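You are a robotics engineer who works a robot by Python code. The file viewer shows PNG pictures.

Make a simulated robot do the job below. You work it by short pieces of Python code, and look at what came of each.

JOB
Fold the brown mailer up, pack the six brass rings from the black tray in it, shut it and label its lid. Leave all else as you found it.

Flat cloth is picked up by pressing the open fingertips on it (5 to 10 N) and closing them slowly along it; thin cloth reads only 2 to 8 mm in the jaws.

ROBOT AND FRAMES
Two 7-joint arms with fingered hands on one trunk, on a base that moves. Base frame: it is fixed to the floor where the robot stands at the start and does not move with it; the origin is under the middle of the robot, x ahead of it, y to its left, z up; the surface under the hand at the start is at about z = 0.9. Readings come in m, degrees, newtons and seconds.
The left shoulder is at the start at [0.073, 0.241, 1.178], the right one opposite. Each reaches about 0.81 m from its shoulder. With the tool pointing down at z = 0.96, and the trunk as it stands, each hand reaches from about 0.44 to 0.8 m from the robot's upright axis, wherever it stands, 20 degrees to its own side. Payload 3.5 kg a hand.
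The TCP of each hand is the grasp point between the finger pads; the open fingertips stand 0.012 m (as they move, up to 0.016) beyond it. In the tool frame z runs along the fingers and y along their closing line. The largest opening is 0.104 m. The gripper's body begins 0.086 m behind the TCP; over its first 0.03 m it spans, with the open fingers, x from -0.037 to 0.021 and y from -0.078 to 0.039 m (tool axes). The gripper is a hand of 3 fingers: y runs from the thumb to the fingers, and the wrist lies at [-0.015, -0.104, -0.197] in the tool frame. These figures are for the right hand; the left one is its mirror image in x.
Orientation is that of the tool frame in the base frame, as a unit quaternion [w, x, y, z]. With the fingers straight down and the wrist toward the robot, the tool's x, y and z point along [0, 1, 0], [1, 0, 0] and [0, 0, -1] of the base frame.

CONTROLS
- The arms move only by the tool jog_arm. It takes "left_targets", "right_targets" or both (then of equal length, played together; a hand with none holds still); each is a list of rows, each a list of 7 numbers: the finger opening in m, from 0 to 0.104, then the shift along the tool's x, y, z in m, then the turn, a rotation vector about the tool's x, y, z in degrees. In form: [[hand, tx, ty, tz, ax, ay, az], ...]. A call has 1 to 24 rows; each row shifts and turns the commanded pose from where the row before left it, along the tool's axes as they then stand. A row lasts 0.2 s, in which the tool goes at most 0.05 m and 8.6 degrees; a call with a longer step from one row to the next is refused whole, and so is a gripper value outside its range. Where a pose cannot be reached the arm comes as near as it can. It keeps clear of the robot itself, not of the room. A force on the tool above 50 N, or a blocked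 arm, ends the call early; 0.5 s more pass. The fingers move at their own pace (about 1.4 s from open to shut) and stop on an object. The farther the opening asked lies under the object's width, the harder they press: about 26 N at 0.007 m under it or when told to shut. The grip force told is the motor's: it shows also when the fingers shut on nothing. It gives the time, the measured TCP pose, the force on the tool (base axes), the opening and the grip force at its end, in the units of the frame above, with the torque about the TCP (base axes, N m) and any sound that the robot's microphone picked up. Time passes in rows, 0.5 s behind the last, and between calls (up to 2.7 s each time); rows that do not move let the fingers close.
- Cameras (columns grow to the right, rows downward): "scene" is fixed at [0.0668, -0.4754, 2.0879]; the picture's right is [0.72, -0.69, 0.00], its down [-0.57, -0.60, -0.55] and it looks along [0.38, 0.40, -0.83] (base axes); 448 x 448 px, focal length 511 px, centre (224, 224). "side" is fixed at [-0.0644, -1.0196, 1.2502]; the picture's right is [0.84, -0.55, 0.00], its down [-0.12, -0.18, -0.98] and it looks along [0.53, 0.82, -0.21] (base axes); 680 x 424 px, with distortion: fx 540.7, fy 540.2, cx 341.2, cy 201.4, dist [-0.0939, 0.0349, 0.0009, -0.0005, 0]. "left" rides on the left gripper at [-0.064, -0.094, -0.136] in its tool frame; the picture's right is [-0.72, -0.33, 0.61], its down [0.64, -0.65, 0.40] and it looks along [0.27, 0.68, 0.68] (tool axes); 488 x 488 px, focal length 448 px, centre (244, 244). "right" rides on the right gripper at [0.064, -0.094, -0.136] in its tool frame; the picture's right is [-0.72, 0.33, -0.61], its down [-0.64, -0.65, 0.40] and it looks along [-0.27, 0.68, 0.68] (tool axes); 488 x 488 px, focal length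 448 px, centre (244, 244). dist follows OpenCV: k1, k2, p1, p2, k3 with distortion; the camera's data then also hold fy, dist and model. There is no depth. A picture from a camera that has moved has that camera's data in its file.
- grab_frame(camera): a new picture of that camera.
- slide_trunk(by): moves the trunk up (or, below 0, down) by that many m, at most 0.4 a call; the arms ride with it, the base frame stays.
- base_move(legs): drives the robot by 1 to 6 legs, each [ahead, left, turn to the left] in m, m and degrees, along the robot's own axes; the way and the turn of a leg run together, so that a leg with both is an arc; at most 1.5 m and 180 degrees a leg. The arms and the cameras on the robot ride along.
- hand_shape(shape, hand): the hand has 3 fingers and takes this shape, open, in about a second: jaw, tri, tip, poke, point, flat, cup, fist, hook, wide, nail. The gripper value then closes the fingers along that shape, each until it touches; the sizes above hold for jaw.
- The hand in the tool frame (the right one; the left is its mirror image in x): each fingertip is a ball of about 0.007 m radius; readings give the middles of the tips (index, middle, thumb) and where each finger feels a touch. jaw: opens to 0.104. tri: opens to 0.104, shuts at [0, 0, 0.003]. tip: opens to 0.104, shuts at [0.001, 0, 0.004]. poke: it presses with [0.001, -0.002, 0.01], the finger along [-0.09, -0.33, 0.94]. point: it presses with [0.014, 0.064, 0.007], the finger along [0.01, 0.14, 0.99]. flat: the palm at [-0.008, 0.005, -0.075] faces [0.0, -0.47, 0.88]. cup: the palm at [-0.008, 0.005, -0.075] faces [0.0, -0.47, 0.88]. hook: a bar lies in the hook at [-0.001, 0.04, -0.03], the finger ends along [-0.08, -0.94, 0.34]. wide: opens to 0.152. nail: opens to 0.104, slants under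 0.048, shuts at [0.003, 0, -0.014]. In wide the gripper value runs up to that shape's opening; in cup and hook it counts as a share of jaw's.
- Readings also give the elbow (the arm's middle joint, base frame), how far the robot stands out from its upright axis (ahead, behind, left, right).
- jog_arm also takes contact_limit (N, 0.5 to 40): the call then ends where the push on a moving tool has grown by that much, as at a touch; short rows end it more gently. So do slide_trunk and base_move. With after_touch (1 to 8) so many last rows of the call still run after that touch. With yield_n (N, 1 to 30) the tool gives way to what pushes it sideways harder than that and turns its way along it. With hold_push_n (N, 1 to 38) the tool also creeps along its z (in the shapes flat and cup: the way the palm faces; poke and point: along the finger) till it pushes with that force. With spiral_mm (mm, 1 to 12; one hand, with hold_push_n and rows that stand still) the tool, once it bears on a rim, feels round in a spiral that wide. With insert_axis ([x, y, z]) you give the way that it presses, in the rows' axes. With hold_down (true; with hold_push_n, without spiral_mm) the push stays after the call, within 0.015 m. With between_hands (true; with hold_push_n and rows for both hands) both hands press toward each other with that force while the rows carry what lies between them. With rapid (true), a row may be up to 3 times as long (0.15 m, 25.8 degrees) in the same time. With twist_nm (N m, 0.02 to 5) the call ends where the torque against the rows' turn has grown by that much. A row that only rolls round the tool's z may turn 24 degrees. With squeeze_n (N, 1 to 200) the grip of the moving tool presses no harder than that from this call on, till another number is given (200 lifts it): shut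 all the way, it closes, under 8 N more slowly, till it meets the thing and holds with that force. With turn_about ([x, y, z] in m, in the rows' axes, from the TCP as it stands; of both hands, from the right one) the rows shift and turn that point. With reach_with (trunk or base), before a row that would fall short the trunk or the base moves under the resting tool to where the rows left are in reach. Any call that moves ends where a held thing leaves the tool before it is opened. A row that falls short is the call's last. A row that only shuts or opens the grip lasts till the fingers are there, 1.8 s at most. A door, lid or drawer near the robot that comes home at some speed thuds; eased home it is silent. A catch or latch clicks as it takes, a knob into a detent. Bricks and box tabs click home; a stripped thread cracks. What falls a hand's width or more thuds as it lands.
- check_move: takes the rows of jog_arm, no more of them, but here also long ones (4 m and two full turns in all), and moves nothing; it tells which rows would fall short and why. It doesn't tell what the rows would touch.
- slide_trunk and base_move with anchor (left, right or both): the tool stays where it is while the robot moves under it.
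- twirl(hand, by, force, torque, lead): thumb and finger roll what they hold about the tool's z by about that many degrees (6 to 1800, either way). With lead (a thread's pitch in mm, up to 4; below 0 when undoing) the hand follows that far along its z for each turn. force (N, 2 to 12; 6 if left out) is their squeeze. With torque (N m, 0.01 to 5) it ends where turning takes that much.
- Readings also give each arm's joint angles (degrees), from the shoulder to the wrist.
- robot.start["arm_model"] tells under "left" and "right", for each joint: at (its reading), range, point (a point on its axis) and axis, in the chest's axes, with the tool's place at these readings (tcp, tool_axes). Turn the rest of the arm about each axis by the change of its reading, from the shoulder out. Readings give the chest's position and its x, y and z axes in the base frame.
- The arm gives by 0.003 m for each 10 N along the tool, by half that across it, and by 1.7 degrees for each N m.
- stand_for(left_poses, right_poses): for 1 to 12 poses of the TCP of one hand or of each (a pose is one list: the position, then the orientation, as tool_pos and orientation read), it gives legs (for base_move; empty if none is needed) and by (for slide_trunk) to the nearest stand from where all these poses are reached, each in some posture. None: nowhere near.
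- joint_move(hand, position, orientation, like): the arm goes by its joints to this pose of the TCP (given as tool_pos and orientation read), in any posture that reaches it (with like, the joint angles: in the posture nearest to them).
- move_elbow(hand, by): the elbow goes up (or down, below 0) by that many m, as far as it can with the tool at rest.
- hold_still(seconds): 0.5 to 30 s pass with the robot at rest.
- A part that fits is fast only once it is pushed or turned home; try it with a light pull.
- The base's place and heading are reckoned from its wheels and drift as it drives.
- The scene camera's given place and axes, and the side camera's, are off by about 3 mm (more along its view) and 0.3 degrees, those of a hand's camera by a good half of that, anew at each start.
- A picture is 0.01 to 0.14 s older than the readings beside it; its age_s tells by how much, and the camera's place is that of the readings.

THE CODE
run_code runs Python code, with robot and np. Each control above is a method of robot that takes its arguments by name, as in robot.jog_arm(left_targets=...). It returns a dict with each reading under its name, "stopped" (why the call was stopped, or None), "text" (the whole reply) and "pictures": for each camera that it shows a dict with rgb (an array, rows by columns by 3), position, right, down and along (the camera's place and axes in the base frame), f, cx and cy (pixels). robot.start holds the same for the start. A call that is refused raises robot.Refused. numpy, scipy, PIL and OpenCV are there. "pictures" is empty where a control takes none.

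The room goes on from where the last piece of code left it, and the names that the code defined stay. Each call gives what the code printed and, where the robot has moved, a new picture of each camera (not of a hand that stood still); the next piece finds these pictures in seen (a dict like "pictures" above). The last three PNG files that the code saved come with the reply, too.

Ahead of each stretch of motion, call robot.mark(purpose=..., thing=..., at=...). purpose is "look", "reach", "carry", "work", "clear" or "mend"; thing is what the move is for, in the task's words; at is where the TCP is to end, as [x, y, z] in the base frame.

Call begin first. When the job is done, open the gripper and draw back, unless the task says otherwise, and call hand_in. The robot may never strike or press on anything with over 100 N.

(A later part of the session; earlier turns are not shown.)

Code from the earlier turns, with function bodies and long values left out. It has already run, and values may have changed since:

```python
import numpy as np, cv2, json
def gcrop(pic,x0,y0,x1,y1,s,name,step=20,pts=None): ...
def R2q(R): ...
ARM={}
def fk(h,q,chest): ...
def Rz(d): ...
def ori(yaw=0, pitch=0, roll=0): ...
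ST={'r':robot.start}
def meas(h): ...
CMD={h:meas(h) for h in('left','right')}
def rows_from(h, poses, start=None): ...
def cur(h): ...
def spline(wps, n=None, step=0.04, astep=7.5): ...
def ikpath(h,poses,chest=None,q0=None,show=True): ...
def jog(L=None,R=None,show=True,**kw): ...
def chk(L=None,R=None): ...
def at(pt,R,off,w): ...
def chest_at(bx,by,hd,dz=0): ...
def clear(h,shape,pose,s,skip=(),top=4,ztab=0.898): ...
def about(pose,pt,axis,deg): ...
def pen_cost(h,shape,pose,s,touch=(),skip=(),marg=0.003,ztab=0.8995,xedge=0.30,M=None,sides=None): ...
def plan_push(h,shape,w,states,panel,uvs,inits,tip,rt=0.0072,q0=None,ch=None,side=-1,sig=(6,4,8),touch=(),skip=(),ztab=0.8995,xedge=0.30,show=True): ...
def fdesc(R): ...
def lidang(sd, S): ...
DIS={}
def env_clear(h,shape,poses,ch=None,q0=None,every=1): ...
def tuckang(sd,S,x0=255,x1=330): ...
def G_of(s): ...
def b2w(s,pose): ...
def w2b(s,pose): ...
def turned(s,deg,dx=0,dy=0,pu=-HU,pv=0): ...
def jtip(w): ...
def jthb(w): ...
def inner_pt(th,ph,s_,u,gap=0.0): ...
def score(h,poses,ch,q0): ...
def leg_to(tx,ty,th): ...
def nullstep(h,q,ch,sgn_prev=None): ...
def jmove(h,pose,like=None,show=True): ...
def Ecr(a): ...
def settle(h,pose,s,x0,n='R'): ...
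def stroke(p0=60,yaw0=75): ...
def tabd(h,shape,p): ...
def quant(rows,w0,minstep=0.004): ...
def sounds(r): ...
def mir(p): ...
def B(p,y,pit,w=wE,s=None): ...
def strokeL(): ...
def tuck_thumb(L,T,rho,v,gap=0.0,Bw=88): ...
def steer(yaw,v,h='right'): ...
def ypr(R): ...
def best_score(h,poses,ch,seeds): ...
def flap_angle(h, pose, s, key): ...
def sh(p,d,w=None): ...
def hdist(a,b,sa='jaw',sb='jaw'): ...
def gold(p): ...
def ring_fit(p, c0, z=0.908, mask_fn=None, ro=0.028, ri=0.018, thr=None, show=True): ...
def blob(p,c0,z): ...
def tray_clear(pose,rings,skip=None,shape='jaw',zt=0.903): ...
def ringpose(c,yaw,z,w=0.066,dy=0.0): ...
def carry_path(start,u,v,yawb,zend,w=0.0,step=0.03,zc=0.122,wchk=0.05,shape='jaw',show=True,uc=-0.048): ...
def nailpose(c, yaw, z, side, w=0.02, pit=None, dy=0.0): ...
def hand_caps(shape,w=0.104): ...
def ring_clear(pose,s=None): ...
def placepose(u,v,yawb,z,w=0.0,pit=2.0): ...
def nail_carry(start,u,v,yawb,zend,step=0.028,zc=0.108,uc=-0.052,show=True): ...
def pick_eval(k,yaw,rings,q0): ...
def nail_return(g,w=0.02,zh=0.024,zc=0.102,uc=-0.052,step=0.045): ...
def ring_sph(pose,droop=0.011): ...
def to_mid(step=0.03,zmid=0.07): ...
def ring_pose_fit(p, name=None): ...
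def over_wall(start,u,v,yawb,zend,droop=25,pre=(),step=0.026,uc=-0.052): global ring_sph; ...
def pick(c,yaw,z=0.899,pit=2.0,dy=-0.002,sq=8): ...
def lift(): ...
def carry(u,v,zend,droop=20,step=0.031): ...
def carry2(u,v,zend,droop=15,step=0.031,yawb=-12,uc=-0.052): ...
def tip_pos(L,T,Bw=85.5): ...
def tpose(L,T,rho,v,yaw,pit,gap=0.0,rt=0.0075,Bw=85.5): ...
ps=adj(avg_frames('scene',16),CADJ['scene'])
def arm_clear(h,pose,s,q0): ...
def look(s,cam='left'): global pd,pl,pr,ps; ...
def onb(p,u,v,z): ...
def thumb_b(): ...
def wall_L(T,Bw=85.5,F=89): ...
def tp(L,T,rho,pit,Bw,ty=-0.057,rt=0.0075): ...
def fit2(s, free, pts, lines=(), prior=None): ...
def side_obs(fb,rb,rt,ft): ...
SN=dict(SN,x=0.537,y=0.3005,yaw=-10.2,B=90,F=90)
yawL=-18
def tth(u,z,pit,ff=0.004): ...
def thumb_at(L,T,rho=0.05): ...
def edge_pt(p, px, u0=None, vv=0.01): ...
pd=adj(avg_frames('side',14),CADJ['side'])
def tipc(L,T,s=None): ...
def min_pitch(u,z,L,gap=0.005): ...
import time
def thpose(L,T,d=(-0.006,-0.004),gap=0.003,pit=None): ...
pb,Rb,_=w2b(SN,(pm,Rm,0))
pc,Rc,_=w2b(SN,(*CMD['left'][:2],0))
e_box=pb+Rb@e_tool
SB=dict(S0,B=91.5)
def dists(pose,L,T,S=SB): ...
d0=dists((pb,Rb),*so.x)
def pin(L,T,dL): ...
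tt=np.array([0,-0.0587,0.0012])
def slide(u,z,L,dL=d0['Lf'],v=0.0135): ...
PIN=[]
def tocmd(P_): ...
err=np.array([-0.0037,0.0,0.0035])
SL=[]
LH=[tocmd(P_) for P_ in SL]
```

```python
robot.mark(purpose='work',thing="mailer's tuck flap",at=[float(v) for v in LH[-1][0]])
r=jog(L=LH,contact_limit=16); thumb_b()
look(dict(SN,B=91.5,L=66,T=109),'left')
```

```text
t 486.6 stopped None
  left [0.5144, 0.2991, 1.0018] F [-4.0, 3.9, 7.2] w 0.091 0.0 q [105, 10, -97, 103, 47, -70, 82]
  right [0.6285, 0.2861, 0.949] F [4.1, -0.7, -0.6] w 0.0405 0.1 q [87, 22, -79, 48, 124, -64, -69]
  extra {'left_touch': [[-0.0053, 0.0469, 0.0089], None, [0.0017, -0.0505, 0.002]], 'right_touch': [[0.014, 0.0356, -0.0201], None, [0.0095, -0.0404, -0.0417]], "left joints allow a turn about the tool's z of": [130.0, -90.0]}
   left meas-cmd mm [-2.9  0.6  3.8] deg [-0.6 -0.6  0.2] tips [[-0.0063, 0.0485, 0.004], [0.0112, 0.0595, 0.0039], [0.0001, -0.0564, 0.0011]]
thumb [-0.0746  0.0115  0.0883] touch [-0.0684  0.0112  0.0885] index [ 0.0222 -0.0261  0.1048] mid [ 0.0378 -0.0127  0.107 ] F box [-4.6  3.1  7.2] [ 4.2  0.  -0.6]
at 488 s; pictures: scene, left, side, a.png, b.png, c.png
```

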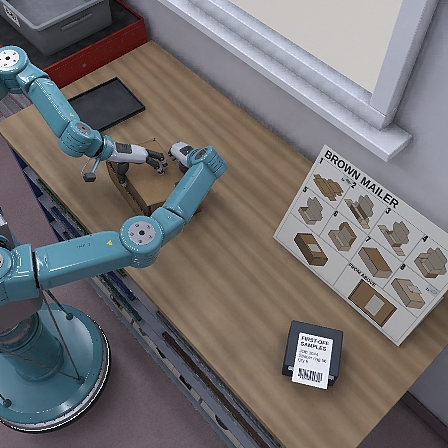

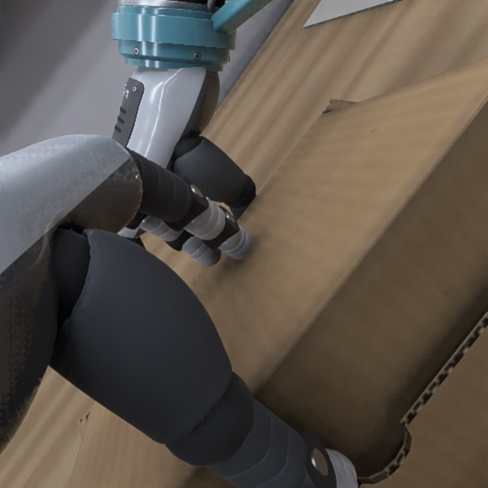

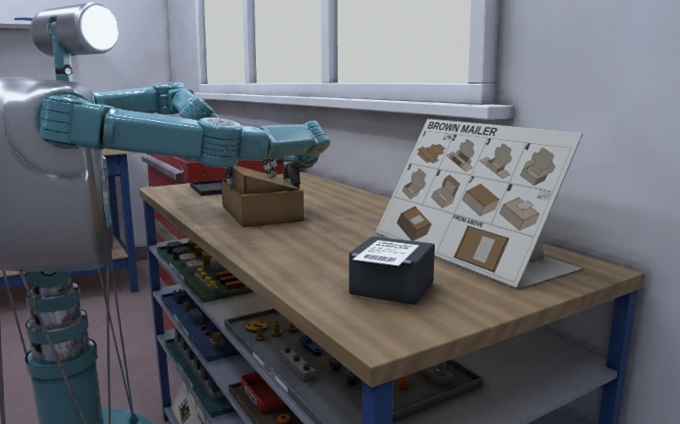

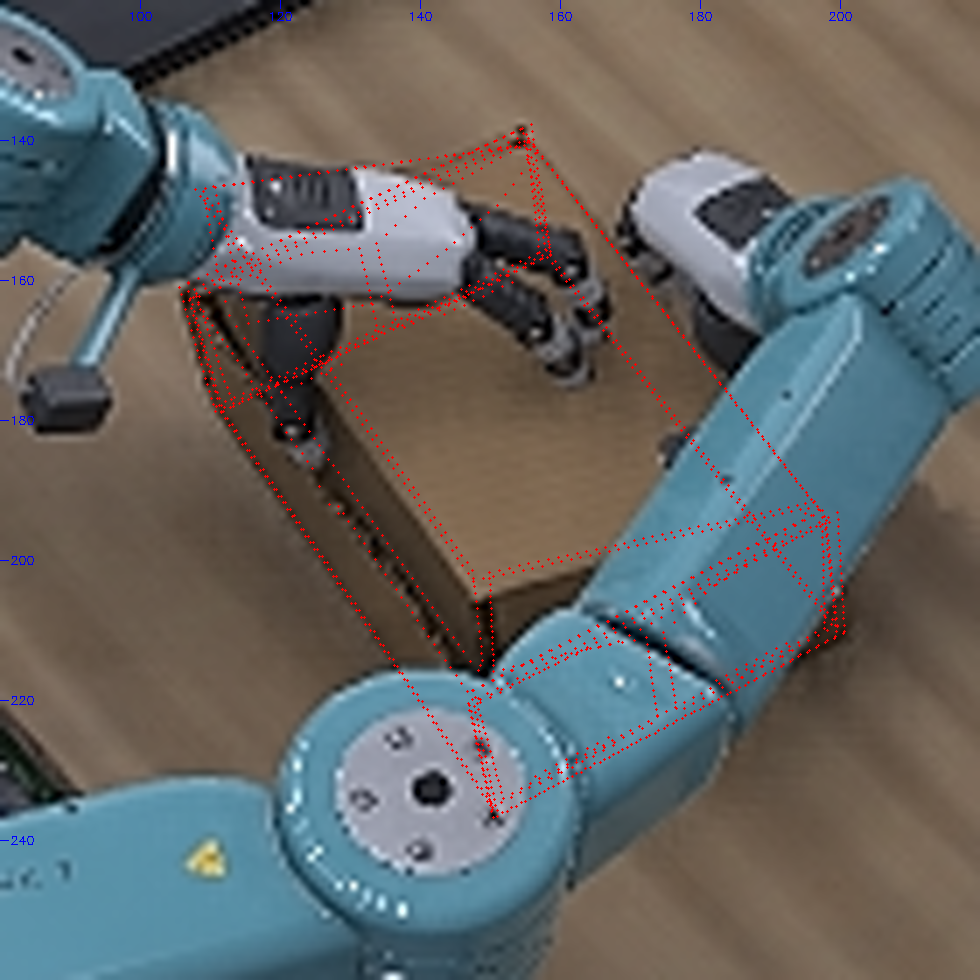

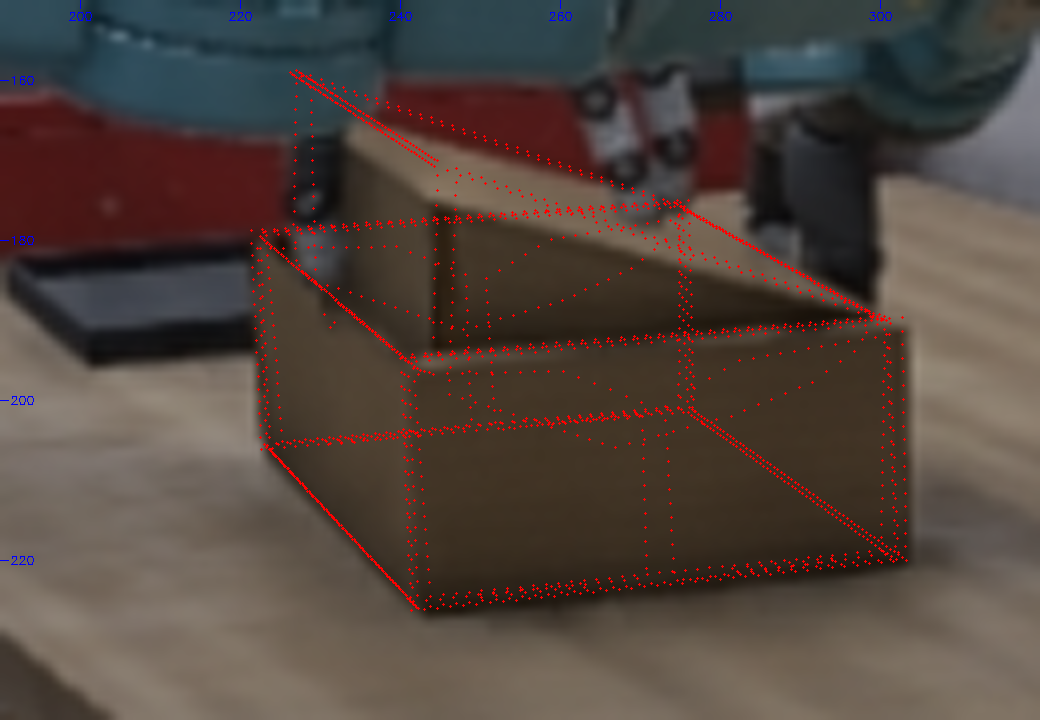

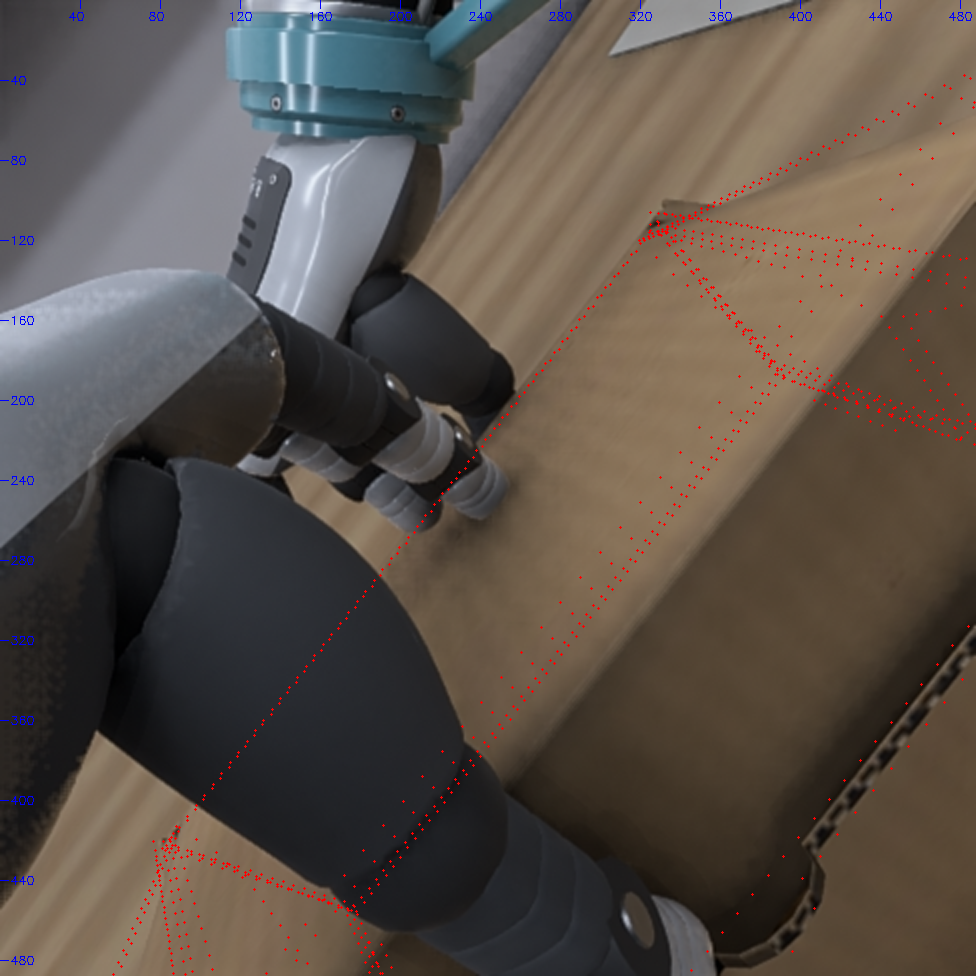

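```python
fm=np.array([0.003,0.0594,0.0035])
pm,Rm=meas('left'); pb2,Rb2,_=w2b(SN,(pm,Rm,0)); print('finger now',np.round(pb2+Rb2@fm,4),ypr(Rb2))
def fing(u,L,pit,v=-0.018,h=0.006):
    a=np.radians(180-91.5-L); z=0.079+(0.0775-u)*np.tan(a)+(0.0025+h)/np.cos(a)
    return at((u,v,z),ori(yawL,pit),fm,0.104)
PR=[]
for u,L,pit in[(0.026,70.5,8.3),(0.017,72.5,7.5),(0.006,75.5,7.5),(-0.006,78.5,8.5),(-0.018,81.5,10),(-0.029,84,12),(-0.039,86,14),(-0.047,87.7,15.5),(-0.052,89,16.5)]:
    P_=fing(u,L,pit); PR.append(P_); print(u,L,'f',np.round(P_[0]+P_[1]@fm,4),'th',np.round(P_[0]+P_[1]@tt,4),{k:round(v*1e3,1) for k,v in dists(P_,L,100).items()})
err=np.array([-0.002,0.0,0.003])
LH=[tocmd(P_) for P_ in PR]
print(np.round(np.array(rows_from('left',LH)),4))
chk(L=LH)
```

```text
finger now [ 0.0352 -0.0204  0.1073] [-17.7  10.6   0.3]
0.026 70.5 f [ 0.026  -0.018   0.1047] th [-0.0864  0.0154  0.0899] {'Lf': np.float64(0.0), 'Lo': np.float64(11.3), 'T': np.float64(2.2), 'F': np.float64(3.9)}
0.017 72.5 f [ 0.017  -0.018   0.1052] th [-0.0956  0.0154  0.0921] {'Lf': np.float64(0.1), 'Lo': np.float64(18.2), 'T': np.float64(12.0), 'F': np.float64(11.9)}
0.006 75.5 f [ 0.006  -0.018   0.1042] th [-0.1066  0.0154  0.0911] {'Lf': np.float64(0.3), 'Lo': np.float64(26.9), 'T': np.float64(23.0), 'F': np.float64(20.9)}
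-0.006 78.5 f [-0.006  -0.018   0.1024] th [-0.1183  0.0153  0.0872] {'Lf': np.float64(0.4), 'Lo': np.float64(37.1), 'T': np.float64(34.3), 'F': np.float64(30.9)}
-0.018 81.5 f [-0.018  -0.018   0.0993] th [-0.1299  0.0152  0.081 ] {'Lf': np.float64(0.6), 'Lo': np.float64(47.1), 'T': np.float64(45.5), 'F': np.float64(41.6)}
-0.029 84 f [-0.029  -0.018   0.0959] th [-0.1402  0.015   0.0736] {'Lf': np.float64(0.7), 'Lo': np.float64(56.8), 'T': np.float64(55.7), 'F': np.float64(42.7)}
-0.039 86 f [-0.039  -0.018   0.0926] th [-0.1494  0.0147  0.0663] {'Lf': np.float64(0.8), 'Lo': np.float64(65.8), 'T': np.float64(65.1), 'F': np.float64(32.2)}
-0.047 87.7 f [-0.047  -0.018   0.0892] th [-0.1567  0.0145  0.0599] {'Lf': np.float64(0.9), 'Lo': np.float64(71.6), 'T': np.float64(72.7), 'F': np.float64(23.5)}
-0.052 89 f [-0.052  -0.018   0.0864] th [-0.1612  0.0143  0.055 ] {'Lf': np.float64(0.9), 'Lo': np.float64(73.1), 'T': np.float64(77.5), 'F': np.float64(17.8)}
[[ 0.104  -0.0003 -0.0104 -0.0024  1.7999  0.0027  0.0177]
 [ 0.104  -0.0027 -0.0084 -0.0026  0.8     0.0012  0.0079]
 [ 0.104  -0.0034 -0.0105 -0.0004  0.      0.      0.    ]
 [ 0.104  -0.0037 -0.0116  0.0014 -1.     -0.0015 -0.0098]
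 [ 0.104  -0.0037 -0.0118  0.0029 -1.4999 -0.0022 -0.0147]
 [ 0.104  -0.0034 -0.011   0.0036 -1.9999 -0.003  -0.0197]
 [ 0.104  -0.0031 -0.0101  0.0034 -1.9999 -0.003  -0.0197]
 [ 0.104  -0.0025 -0.0083  0.003  -1.4999 -0.0022 -0.0147]
 [ 0.104  -0.0016 -0.0054  0.0025 -1.     -0.0015 -0.0098]]
every row is in reach
at 490 s; pictures: scene, side
```

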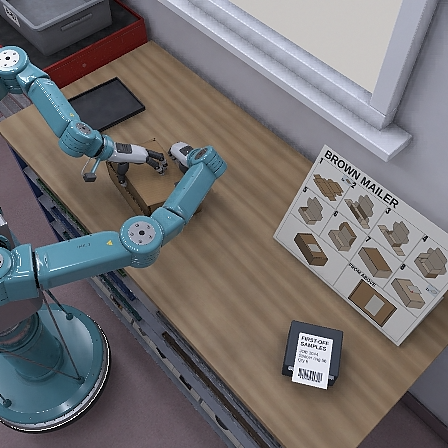

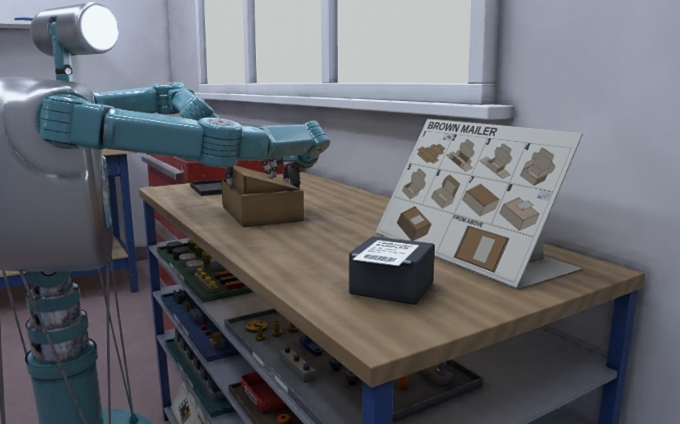

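```python
PR[-2]=fing(-0.044,87.5,15.0); PR[-1]=fing(-0.048,89,16.0)
LH=[tocmd(P_) for P_ in PR]
robot.mark(purpose='work',thing="mailer's lid",at=[float(v) for v in LH[-1][0]])
r=jog(L=LH,contact_limit=14); thumb_b()
look(dict(SN,B=91,L=89,T=90),'left')
```

```text
t 494.1 stopped None
  left [0.4348, 0.3159, 0.9712] F [0.9, 0.6, 1.1] w 0.1009 0.1 q [103, 9, -103, 123, 34, -83, 100]
  right [0.6282, 0.2861, 0.9485] F [0.7, 0.2, 1.5] w 0.0389 0.0 q [87, 22, -79, 48, 124, -64, -69]
  extra {'left_touch': [None, [0.0099, 0.0599, 0.0114], None], 'right_touch': [[0.0147, 0.0369, -0.023], None, None], "left joints allow a turn about the tool's z of": [60.0, -90.0]}
   left meas-cmd mm [-1.2  0.2 -1.2] deg [-0.1  0.1 -0.2] tips [[-0.006, 0.0592, 0.0021], [0.0106, 0.0584, 0.0043], [0.0, -0.0597, 0.0018]]
thumb [-0.1575  0.0147  0.0514] touch None index [-0.0504 -0.0265  0.0831] mid [-0.0455 -0.0106  0.0809] F box [0.8 0.7 1.1] [0.7 0.3 1.5]
at 494 s; pictures: scene, left, side, a.png, b.png, c.png
```

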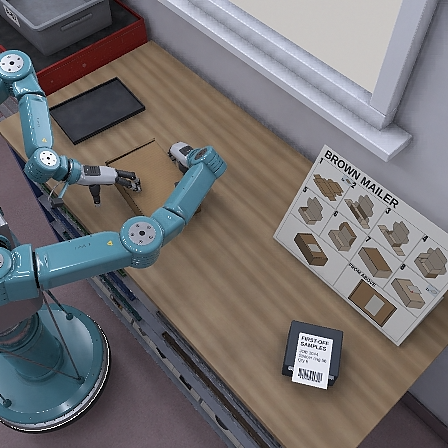

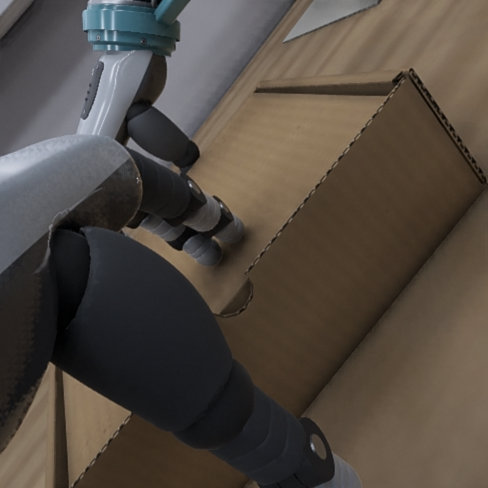

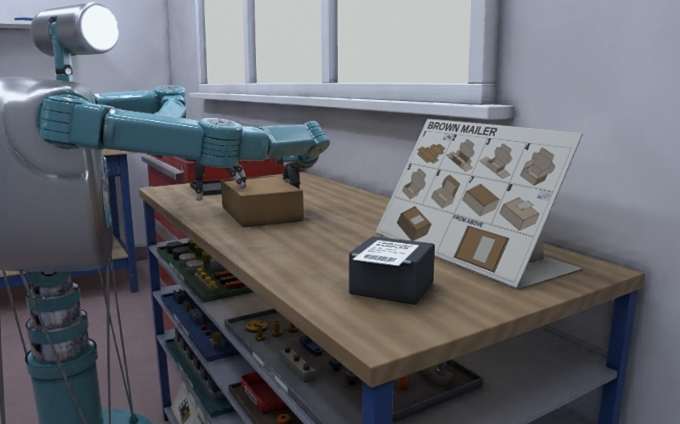

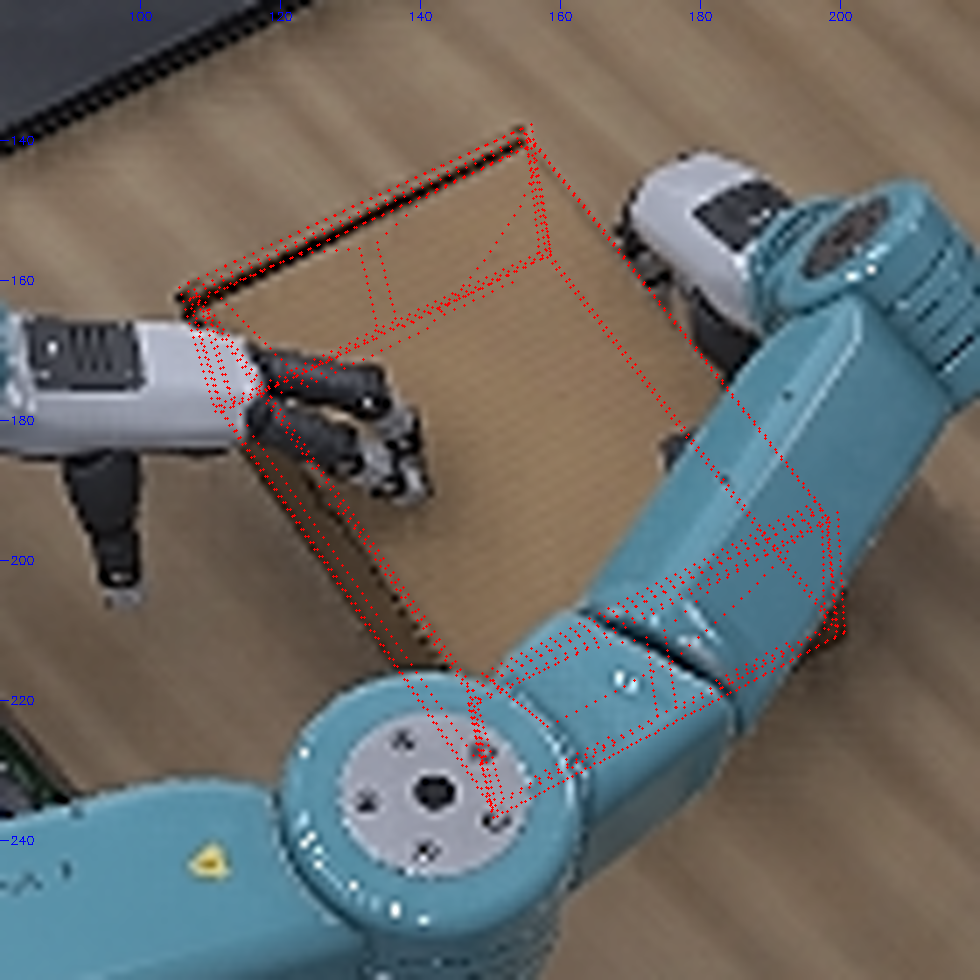

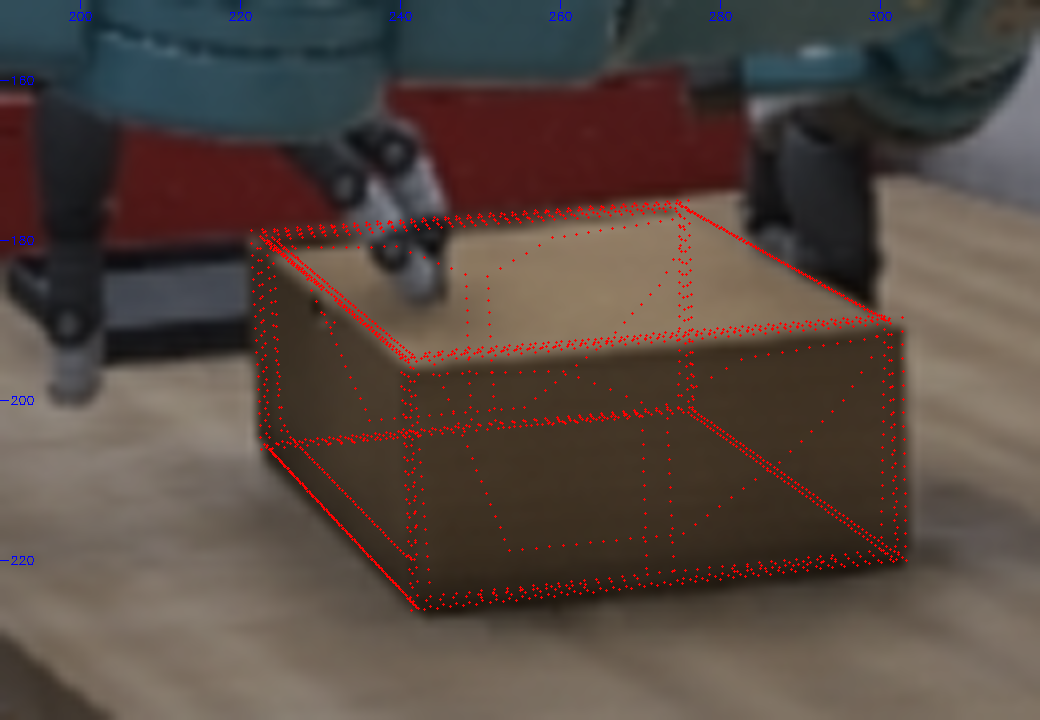

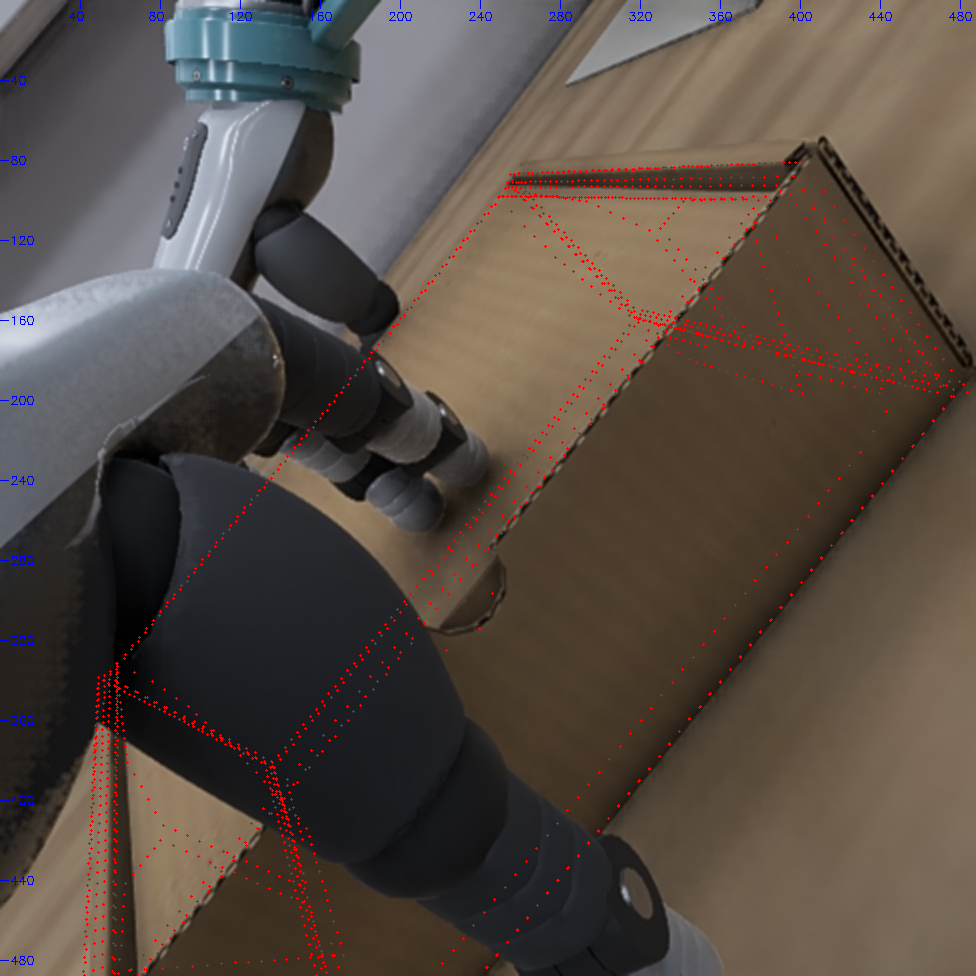

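```python
print(DIS)
gcrop(pd,335,225,445,310,9,'a.png',step=10); gcrop(pd,440,165,570,280,8,'b.png',step=10); gcrop(ps,275,310,355,400,11,'c.png',step=10)
```

```text
{'dBL': array([ 0.509 , -0.2502,  0.9717]), 'dBR': array([ 0.5727, -0.3491,  0.9721]), 'dFL': array([ 0.4179, -0.3083,  0.9723]), 'dFR': array([ 0.4835, -0.4067,  0.972 ]), 'bFL': array([ 0.4175, -0.3094,  0.9004]), 'bFR': array([ 0.4832, -0.4084,  0.9   ]), 'lBL': array([ 0.4967, -0.2816,  0.975 ]), 'lBR': array([ 0.5394, -0.346 ,  0.975 ]), 'lFL': array([ 0.4   , -0.3442,  0.974 ]), 'lFR': array([ 0.4428, -0.4094,  0.9736])}
at 494 s; pictures: a.png, b.png, c.png
```

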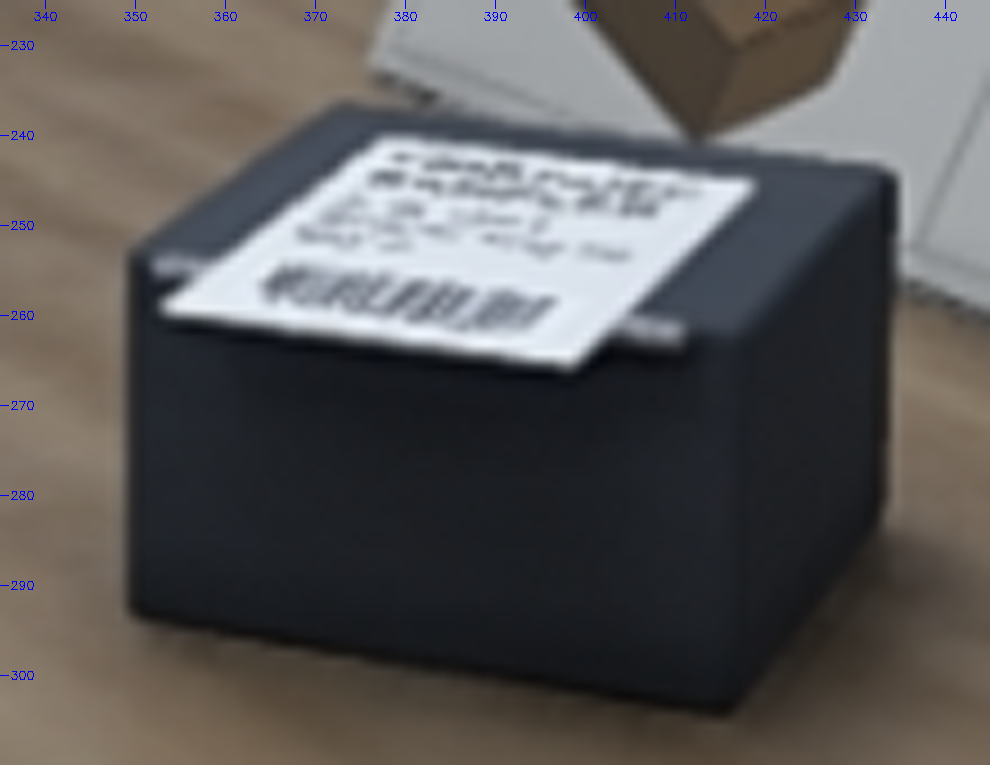

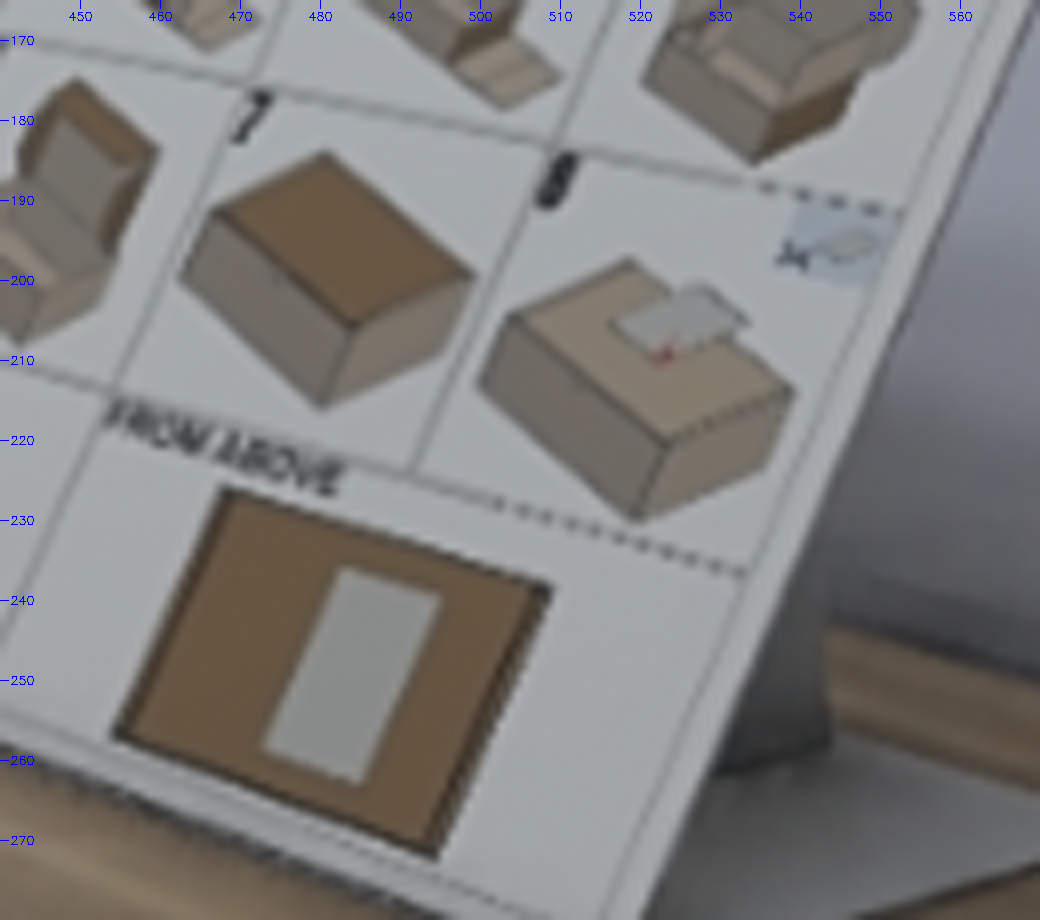

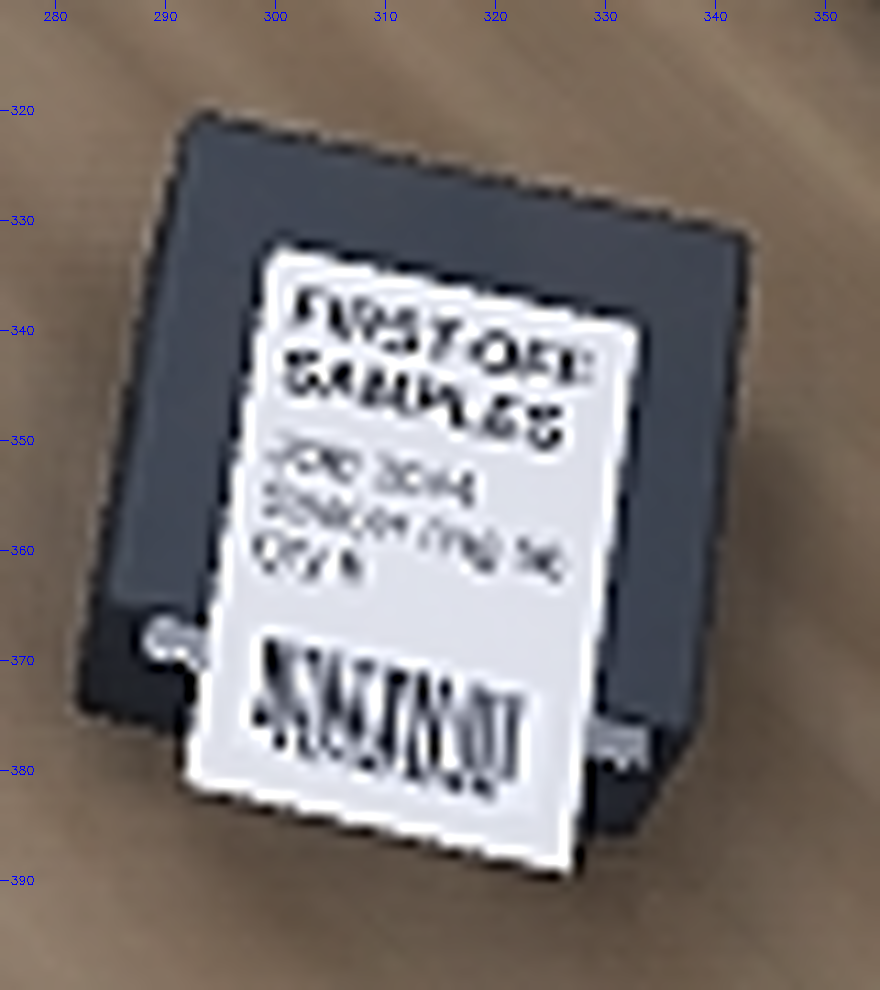

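```python
hdL=33.2; eL=np.array([np.cos(np.radians(hdL)),np.sin(np.radians(hdL)),0]); fc=np.array([0.4214,-0.3768,0.9738])
PICK=(fc+0.008*eL,ori(hdL,75),0.03); PRE=(PICK[0]-0.06*eL,ori(hdL,75),0.03); UP=(PICK[0]-0.02*eL+[0,0,0.08],ori(hdL,75),0.0)
PLACE=B((-0.049,-0.02,0.095),0,72,0.0); PL0=B((-0.049,-0.02,0.16),0,75,0.0); PL2=B((-0.12,-0.02,0.11),0,72,0.03)
print(ARM['right']['rng'].T)
seeds=[np.array([40,20,-20,90,0,0,0.]),np.array([60,40,-60,100,60,-30,-40.]),np.array([20,30,0,90,-40,20,20.])]
def best(h,poses,ch):
    o=[score(h,poses,ch,q) for q in seeds]; return max(o,key=lambda x:x[0])
t0=time.time()
for hd in(-15,0):
  for bx in(-0.05,-0.15):
    for by in(0.0,-0.1,-0.2):
        m,Q=best('right',[PRE,PICK,UP],chest_at(bx,by,hd)); print('pick',hd,bx,by,round(m,1),np.round(Q[1]).astype(int))
for hd in(0,15):
  for bx in(-0.05,-0.15):
    for by in(0.15,0.25,0.35):
        m,Q=best('right',[PL0,PLACE,PL2],chest_at(bx,by,hd)); print('place',hd,bx,by,round(m,1),np.round(Q[1]).astype(int))
print(time.time()-t0)
```

```text
[[ -66.  -23. -147.    2. -164. -115. -172.]
 [ 170.  147.  147.  144.  164.  115.  172.]]
pick -15 -0.05 0.0 44.8 [ 20  42 -17  86 -12  45  62]
pick -15 -0.05 -0.1 30.3 [ 16  35 -21 100 -15  31  57]
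pick -15 -0.05 -0.2 22.3 [ 15  26 -29 107 -20  19  50]
pick -15 -0.15 0.0 57.4 [ 51  39 -52  59  13  51  47]
pick -15 -0.15 -0.1 52.6 [ 45  35 -51  76  17  36  35]
pick -15 -0.15 -0.2 44.9 [ 40  25 -49  83  18  24  24]
pick 0 -0.05 0.0 36.2 [ -9  41  16  96 -13  48  64]
pick 0 -0.05 -0.1 20.4 [-10  35   7 110 -15  33  57]
pick 0 -0.05 -0.2 11.0 [ -6  28  -7 118 -18  20  47]
pick 0 -0.15 0.0 54.0 [16 45 -4 76 -9 48 61]
pick 0 -0.15 -0.1 38.7 [ 14  37  -7  91 -13  33  55]
pick 0 -0.15 -0.2 30.2 [ 15  27 -14  99 -17  21  50]
place 0 -0.05 0.15 -14.8 [ 40 -22 -71  65  95  82 -94]
place 0 -0.05 0.25 11.0 [  27   -7  -59   92   89   69 -102]
place 0 -0.05 0.35 -70.2 [   7   -8  -35  109   78   39 -102]
place 0 -0.15 0.15 -80.2 [ 58 -22 -72  37 108  77 -77]
place 0 -0.15 0.25 8.9 [ 43 -10 -56  71  96  66 -90]
place 0 -0.15 0.35 -90.0 [ 25  -9 -30  89  82  39 -95]
place 15 -0.05 0.15 8.5 [  32  -11  -57   83   87   81 -102]
place 15 -0.05 0.25 17.9 [  17    0  -46  106   84   68 -106]
place 15 -0.05 0.35 -56.9 [  -2   -4  -24  121   78   42 -103]
place 15 -0.15 0.15 11.3 [ 45 -10 -52  66  95  76 -92]
place 15 -0.15 0.25 15.5 [ 30  -1 -38  90  90  62 -99]
place 15 -0.15 0.35 -99.6 [ 12 -22   3 105  48  15 -79]
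3.338473320007324
at 494 s; pictures: none, as the robot has not moved
```

```python
seeds=[np.array([30,0,-40,90,90,60,-100.]),np.array([70,30,-90,90,120,50,-60.]),np.array([20,10,0,90,60,40,-100.])]
for hd in(0,10,20,30):
  for bx in(-0.05,-0.12):
    for by in(0.15,0.22,0.3,0.38,0.45):
        m,Q=best('right',[PL0,PLACE,PL2],chest_at(bx,by,hd)); 
        if m>12: 
            pts=fk('right',Q[1],chest_at(bx,by,hd))[2]; print('place',hd,bx,by,round(m,1),np.round(Q[1]).astype(int),'elb',np.round(pts[3],2),'wr',np.round(pts[5],2))
f7=lambda P_:[float(x) for x in P_[0]]+[float(x) for x in R2q(P_[1])]
print(robot.stand_for(right_poses=[f7(PICK),f7(UP)])['text'][:400])
print(robot.stand_for(right_poses=[f7(PICK),f7(UP),f7(PLACE),f7(PL0)])['text'][:400])
```

```text
place 0 -0.05 0.3 22.6 [  26    2  -58  101   93   68 -103] elb [0.13 0.08 0.9 ] wr [0.27 0.31 0.96]
place 0 -0.05 0.38 20.4 [  17   10  -46  113   95   57 -103] elb [0.09 0.11 0.88] wr [0.27 0.31 0.96]
place 0 -0.05 0.45 12.4 [ 20  26 -48 120 104  63 -98] elb [0.1  0.09 0.91] wr [0.27 0.31 0.96]
place 0 -0.12 0.3 22.4 [ 37   0 -56  88  99  66 -97] elb [0.11 0.08 0.92] wr [0.27 0.31 0.96]
place 0 -0.12 0.38 30.6 [ 32  12 -50 100 102  60 -97] elb [0.09 0.1  0.91] wr [0.27 0.31 0.96]
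place 0 -0.12 0.45 23.1 [ 30  23 -47 106 108  58 -94] elb [0.08 0.11 0.92] wr [0.27 0.31 0.96]
place 10 -0.05 0.22 15.6 [  27   -4  -56   95   88   75 -104] elb [0.17 0.06 0.9 ] wr [0.27 0.31 0.96]
place 10 -0.05 0.3 25.9 [  19    7  -49  110   90   68 -106] elb [0.14 0.08 0.88] wr [0.27 0.31 0.96]
place 10 -0.05 0.38 13.6 [   8   13  -36  121   92   57 -105] elb [0.09 0.11 0.88] wr [0.27 0.31 0.96]
place 10 -0.12 0.22 17.2 [ 37  -3 -54  84  95  73 -98] elb [0.14 0.06 0.92] wr [0.27 0.31 0.96]
place 10 -0.12 0.3 27.3 [  29    7  -47   99   97   66 -101] elb [0.12 0.08 0.9 ] wr [0.27 0.31 0.96]
place 10 -0.12 0.38 22.2 [  23   19  -41  110  102   63 -100] elb [0.1  0.09 0.9 ] wr [0.27 0.31 0.96]
place 10 -0.12 0.45 15.2 [ 20  33 -38 115 108  64 -94] elb [0.1  0.09 0.93] wr [0.27 0.31 0.96]
place 20 -0.05 0.22 19.1 [  19    1  -47  104   84   74 -107] elb [0.17 0.06 0.89] wr [0.27 0.31 0.96]
place 20 -0.05 0.3 18.4 [   8    8  -37  118   85   65 -107] elb [0.13 0.08 0.88] wr [0.27 0.31 0.96]
place 20 -0.12 0.15 13.9 [ 38  -6 -50  79  92  78 -99] elb [0.17 0.05 0.93] wr [0.27 0.31 0.96]
place 20 -0.12 0.22 21.8 [  29    3  -43   95   91   72 -103] elb [0.15 0.07 0.9 ] wr [0.27 0.31 0.96]
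place 20 -0.12 0.3 25.4 [  17    9  -32  109   92   62 -104] elb [0.11 0.09 0.89] wr [0.27 0.31 0.96]
place 20 -0.12 0.38 14.4 [   8   16  -21  118   97   54 -103] elb [0.08 0.12 0.88] wr [0.27 0.31 0.96]
place 30 -0.05 0.15 14.8 [  21   -3  -43   99   80   79 -108] elb [0.19 0.05 0.89] wr [0.27 0.31 0.96]
place 30 -0.05 0.22 21.5 [  11    4  -37  113   81   73 -109] elb [0.17 0.06 0.88] wr [0.27 0.31 0.96]
place 30 -0.12 0.15 18.6 [  29    0  -38   91   87   76 -103] elb [0.17 0.06 0.9 ] wr [0.27 0.31 0.96]
place 30 -0.12 0.22 25.0 [  19    7  -32  105   89   70 -106] elb [0.15 0.07 0.89] wr [0.27 0.31 0.96]
place 30 -0.12 0.3 17.4 [   7   12  -21  118   91   61 -105] elb [0.11 0.1  0.88] wr [0.27 0.31 0.96]
legs: [[0.0, -0.3, 0.0]]
by: -0.1
legs: [[-0.15, -0.375, 0.0], [0.0, 0.0, 30.0]]
by: -0.2
at 494 s; pictures: scene, side
```

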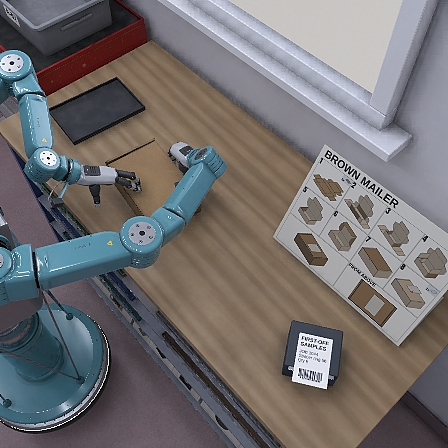

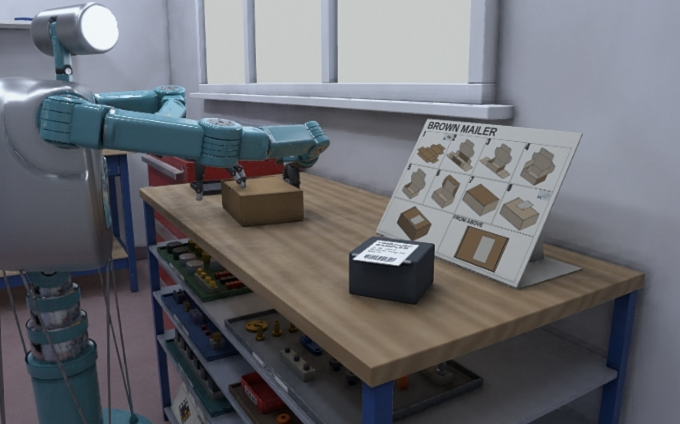

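```python
ST_PICK=(-0.12,0.02,-12); ST_PLACE=(-0.12,0.30,8)
def carry(P_,frm,to):
    R0=Rz(frm[2]); R1=Rz(to[2]); return (R1@R0.T@(P_[0]-[frm[0],frm[1],0])+[to[0],to[1],0],R1@R0.T@P_[1],P_[2])
now=ST['r']['robot x, y, heading']; print(now)
PRE1=(PICK[0]-0.075*eL+[0,0,0.07],ori(hdL,75),0.032)
RN=carry(PRE1,ST_PICK,now); print('RN',RN[0],ypr(RN[1]))
LPRESS=B((0.04,-0.02,0.085),-90,3,0.044)
LRDY=(np.array([0.47,0.47,1.12]),ori(-85,8),0.044)
LN=carry(LRDY,ST_PLACE,now); print('LN',LN[0],ypr(LN[1]))
cR=cur('right'); cL=cur('left'); print(cR[0],ypr(cR[1]),cR[2],cL[0],ypr(cL[1]),cL[2])
ub=Rz(SN['yaw'])@[1,0,0]
wR=[cR,(cR[0]+0.014*ub+[0,0,0.008],cR[1],cR[2]),(cR[0]+0.02*ub+[0,-0.015,0.075],ori(78,18),cR[2]),(np.array([0.62,0.17,1.065]),ori(62,42),0.032),RN]
RR=spline(wR,step=0.04,astep=7); n=len(RR); print(n)
wL=[cL,(cL[0]+[0,0,0.03],cL[1],cL[2]),(np.array([0.46,0.37,1.09]),ori(-45,14),0.08),LN]
LL=spline(wL,n=n)
LL=quant(LL,cL[2]); RR=quant(RR,cR[2])
chk(L=LL,R=RR)
SC=dict(SN,B=90.5,L=91.5,T=90)
for i,(a,b) in enumerate(zip(LL,RR)):
    print(i,clear('left','jaw',a,SC,top=1),clear('right','jaw',b,SC,top=2))
q=env_clear('right','jaw',RR,every=3)
o=ikpath('left',LL,show=False); print([round(x[2]) for x in o],np.round(o[-1][0]))
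m,Q=score('left',[LRDY,LPRESS,B((-0.05,-0.02,0.085),-90,3,0.044)],chest_at(*ST_PLACE),o[-1][0]); print('left at place',m,np.round(Q))
m,Q=score('right',[PRE1,PRE,PICK,UP],chest_at(*ST_PICK),q); print('right at pick',m,np.round(Q))
```

```text
[0.0097, 0.4276, -5.3]
RN [0.5423 0.0537 1.0438] [39.9 75.   0. ]
LN [0.623  0.4573 1.12  ] [-98.3   8.   -0. ]
[0.6284 0.2866 0.9473] [77.2 14.  -0. ] 0.04 [0.436  0.3157 0.9724] [-28.1  15.7   0.5] 0.104
12
every row is in reach
0 [(36, 'L', 'm3')] [(19, 'B', 'i3'), (19, 'L', 'i3')]
1 [(70, 'L', 'm3')] [(35, 'B', 'th3'), (35, 'L', 'th3')]
2 [(89, 'F', 'th3')] [(46, 'B', 'th3'), (46, 'L', 'th3')]
3 [(98, 'F', 'th3')] [(53, 'B', 'th3'), (53, 'L', 'th3')]
4 [(100, 'F', 'th3')] [(60, 'B', 'th3'), (60, 'L', 'th3')]
5 [(102, 'iL', 'th3')] [(59, 'oR', 'th3'), (60, 'B', 'th3')]
6 [(108, 'oL', 'th3')] [(60, 'oR', 'th3'), (61, 'sR', 'th3')]
7 [(115, 'oL', 'th3')] [(66, 'oR', 'th3'), (67, 'sR', 'th3')]
8 [(123, 'oL', 'th3')] [(77, 'oR', 'th3'), (77, 'sR', 'th3')]
9 [(131, 'iL', 'i3')] [(90, 'oR', 'th3'), (90, 'sR', 'th3')]
10 [(131, 'oL', 'i3')] [(72, 'table', 'j6'), (104, 'oR', 'th3')]
11 [(132, 'oL', 'i3')] [(40, 'table', 'j6'), (119, 'oR', 'th3')]
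0 [0.646 0.28  0.977] card 170 disp 342 table(arm) 172 e 0.000 m 36 [ 86  16 -61  38 111 -74 -70] elb [0.35 0.09 1.13] wr [0.63 0.13 1.14]
3 [0.64 0.23 1.05] card 168 disp 291 table(arm) 144 e 0.000 m 38 [ 78  25 -37  53 104 -77 -62] elb [0.32 0.04 1.1 ] wr [0.59 0.05 1.17]
6 [0.613 0.155 1.065] card 187 disp 205 table(arm) 80 e 0.000 m 43 [ 56  32 -11  71 105 -72 -60] elb [0.26 0.01 1.03] wr [ 0.52 -0.04  1.13]
9 [0.575 0.092 1.059] card 189 disp 142 table(arm) 41 e 0.000 m 45 [ 37  25  16  83 106 -70 -66] elb [0.2  0.04 0.95] wr [ 0.44 -0.08  1.05]
11 [0.542 0.054 1.044] card 187 disp 139 table(arm) 13 e 0.000 m 39 [ 29  16  31  86 110 -73 -73] elb [0.18 0.07 0.92] wr [ 0.39 -0.1   0.99]
[21, 19, 18, 20, 23, 28, 35, 43, 46, 39, 31, 22] [102.  13. -59.  38. 108. -93. -62.]
left at place -112.19884655556922 [[102.  13. -58.  37. 107. -94. -63.]
 [ 94. -11. -64.  22. 101. -82. -76.]
 [ 96. -19. -62.   7. 101. -85. -84.]]
right at pick 31.912832549296134 [[ 30.  15.  32.  86. 109. -73. -73.]
 [ 29.  12.  32.  74. 110. -77. -86.]
 [ 35.   9.  28.  68. 106. -73. -90.]
 [ 34.  12.  26.  83. 105. -68. -74.]]
at 494 s; pictures: scene, side
```

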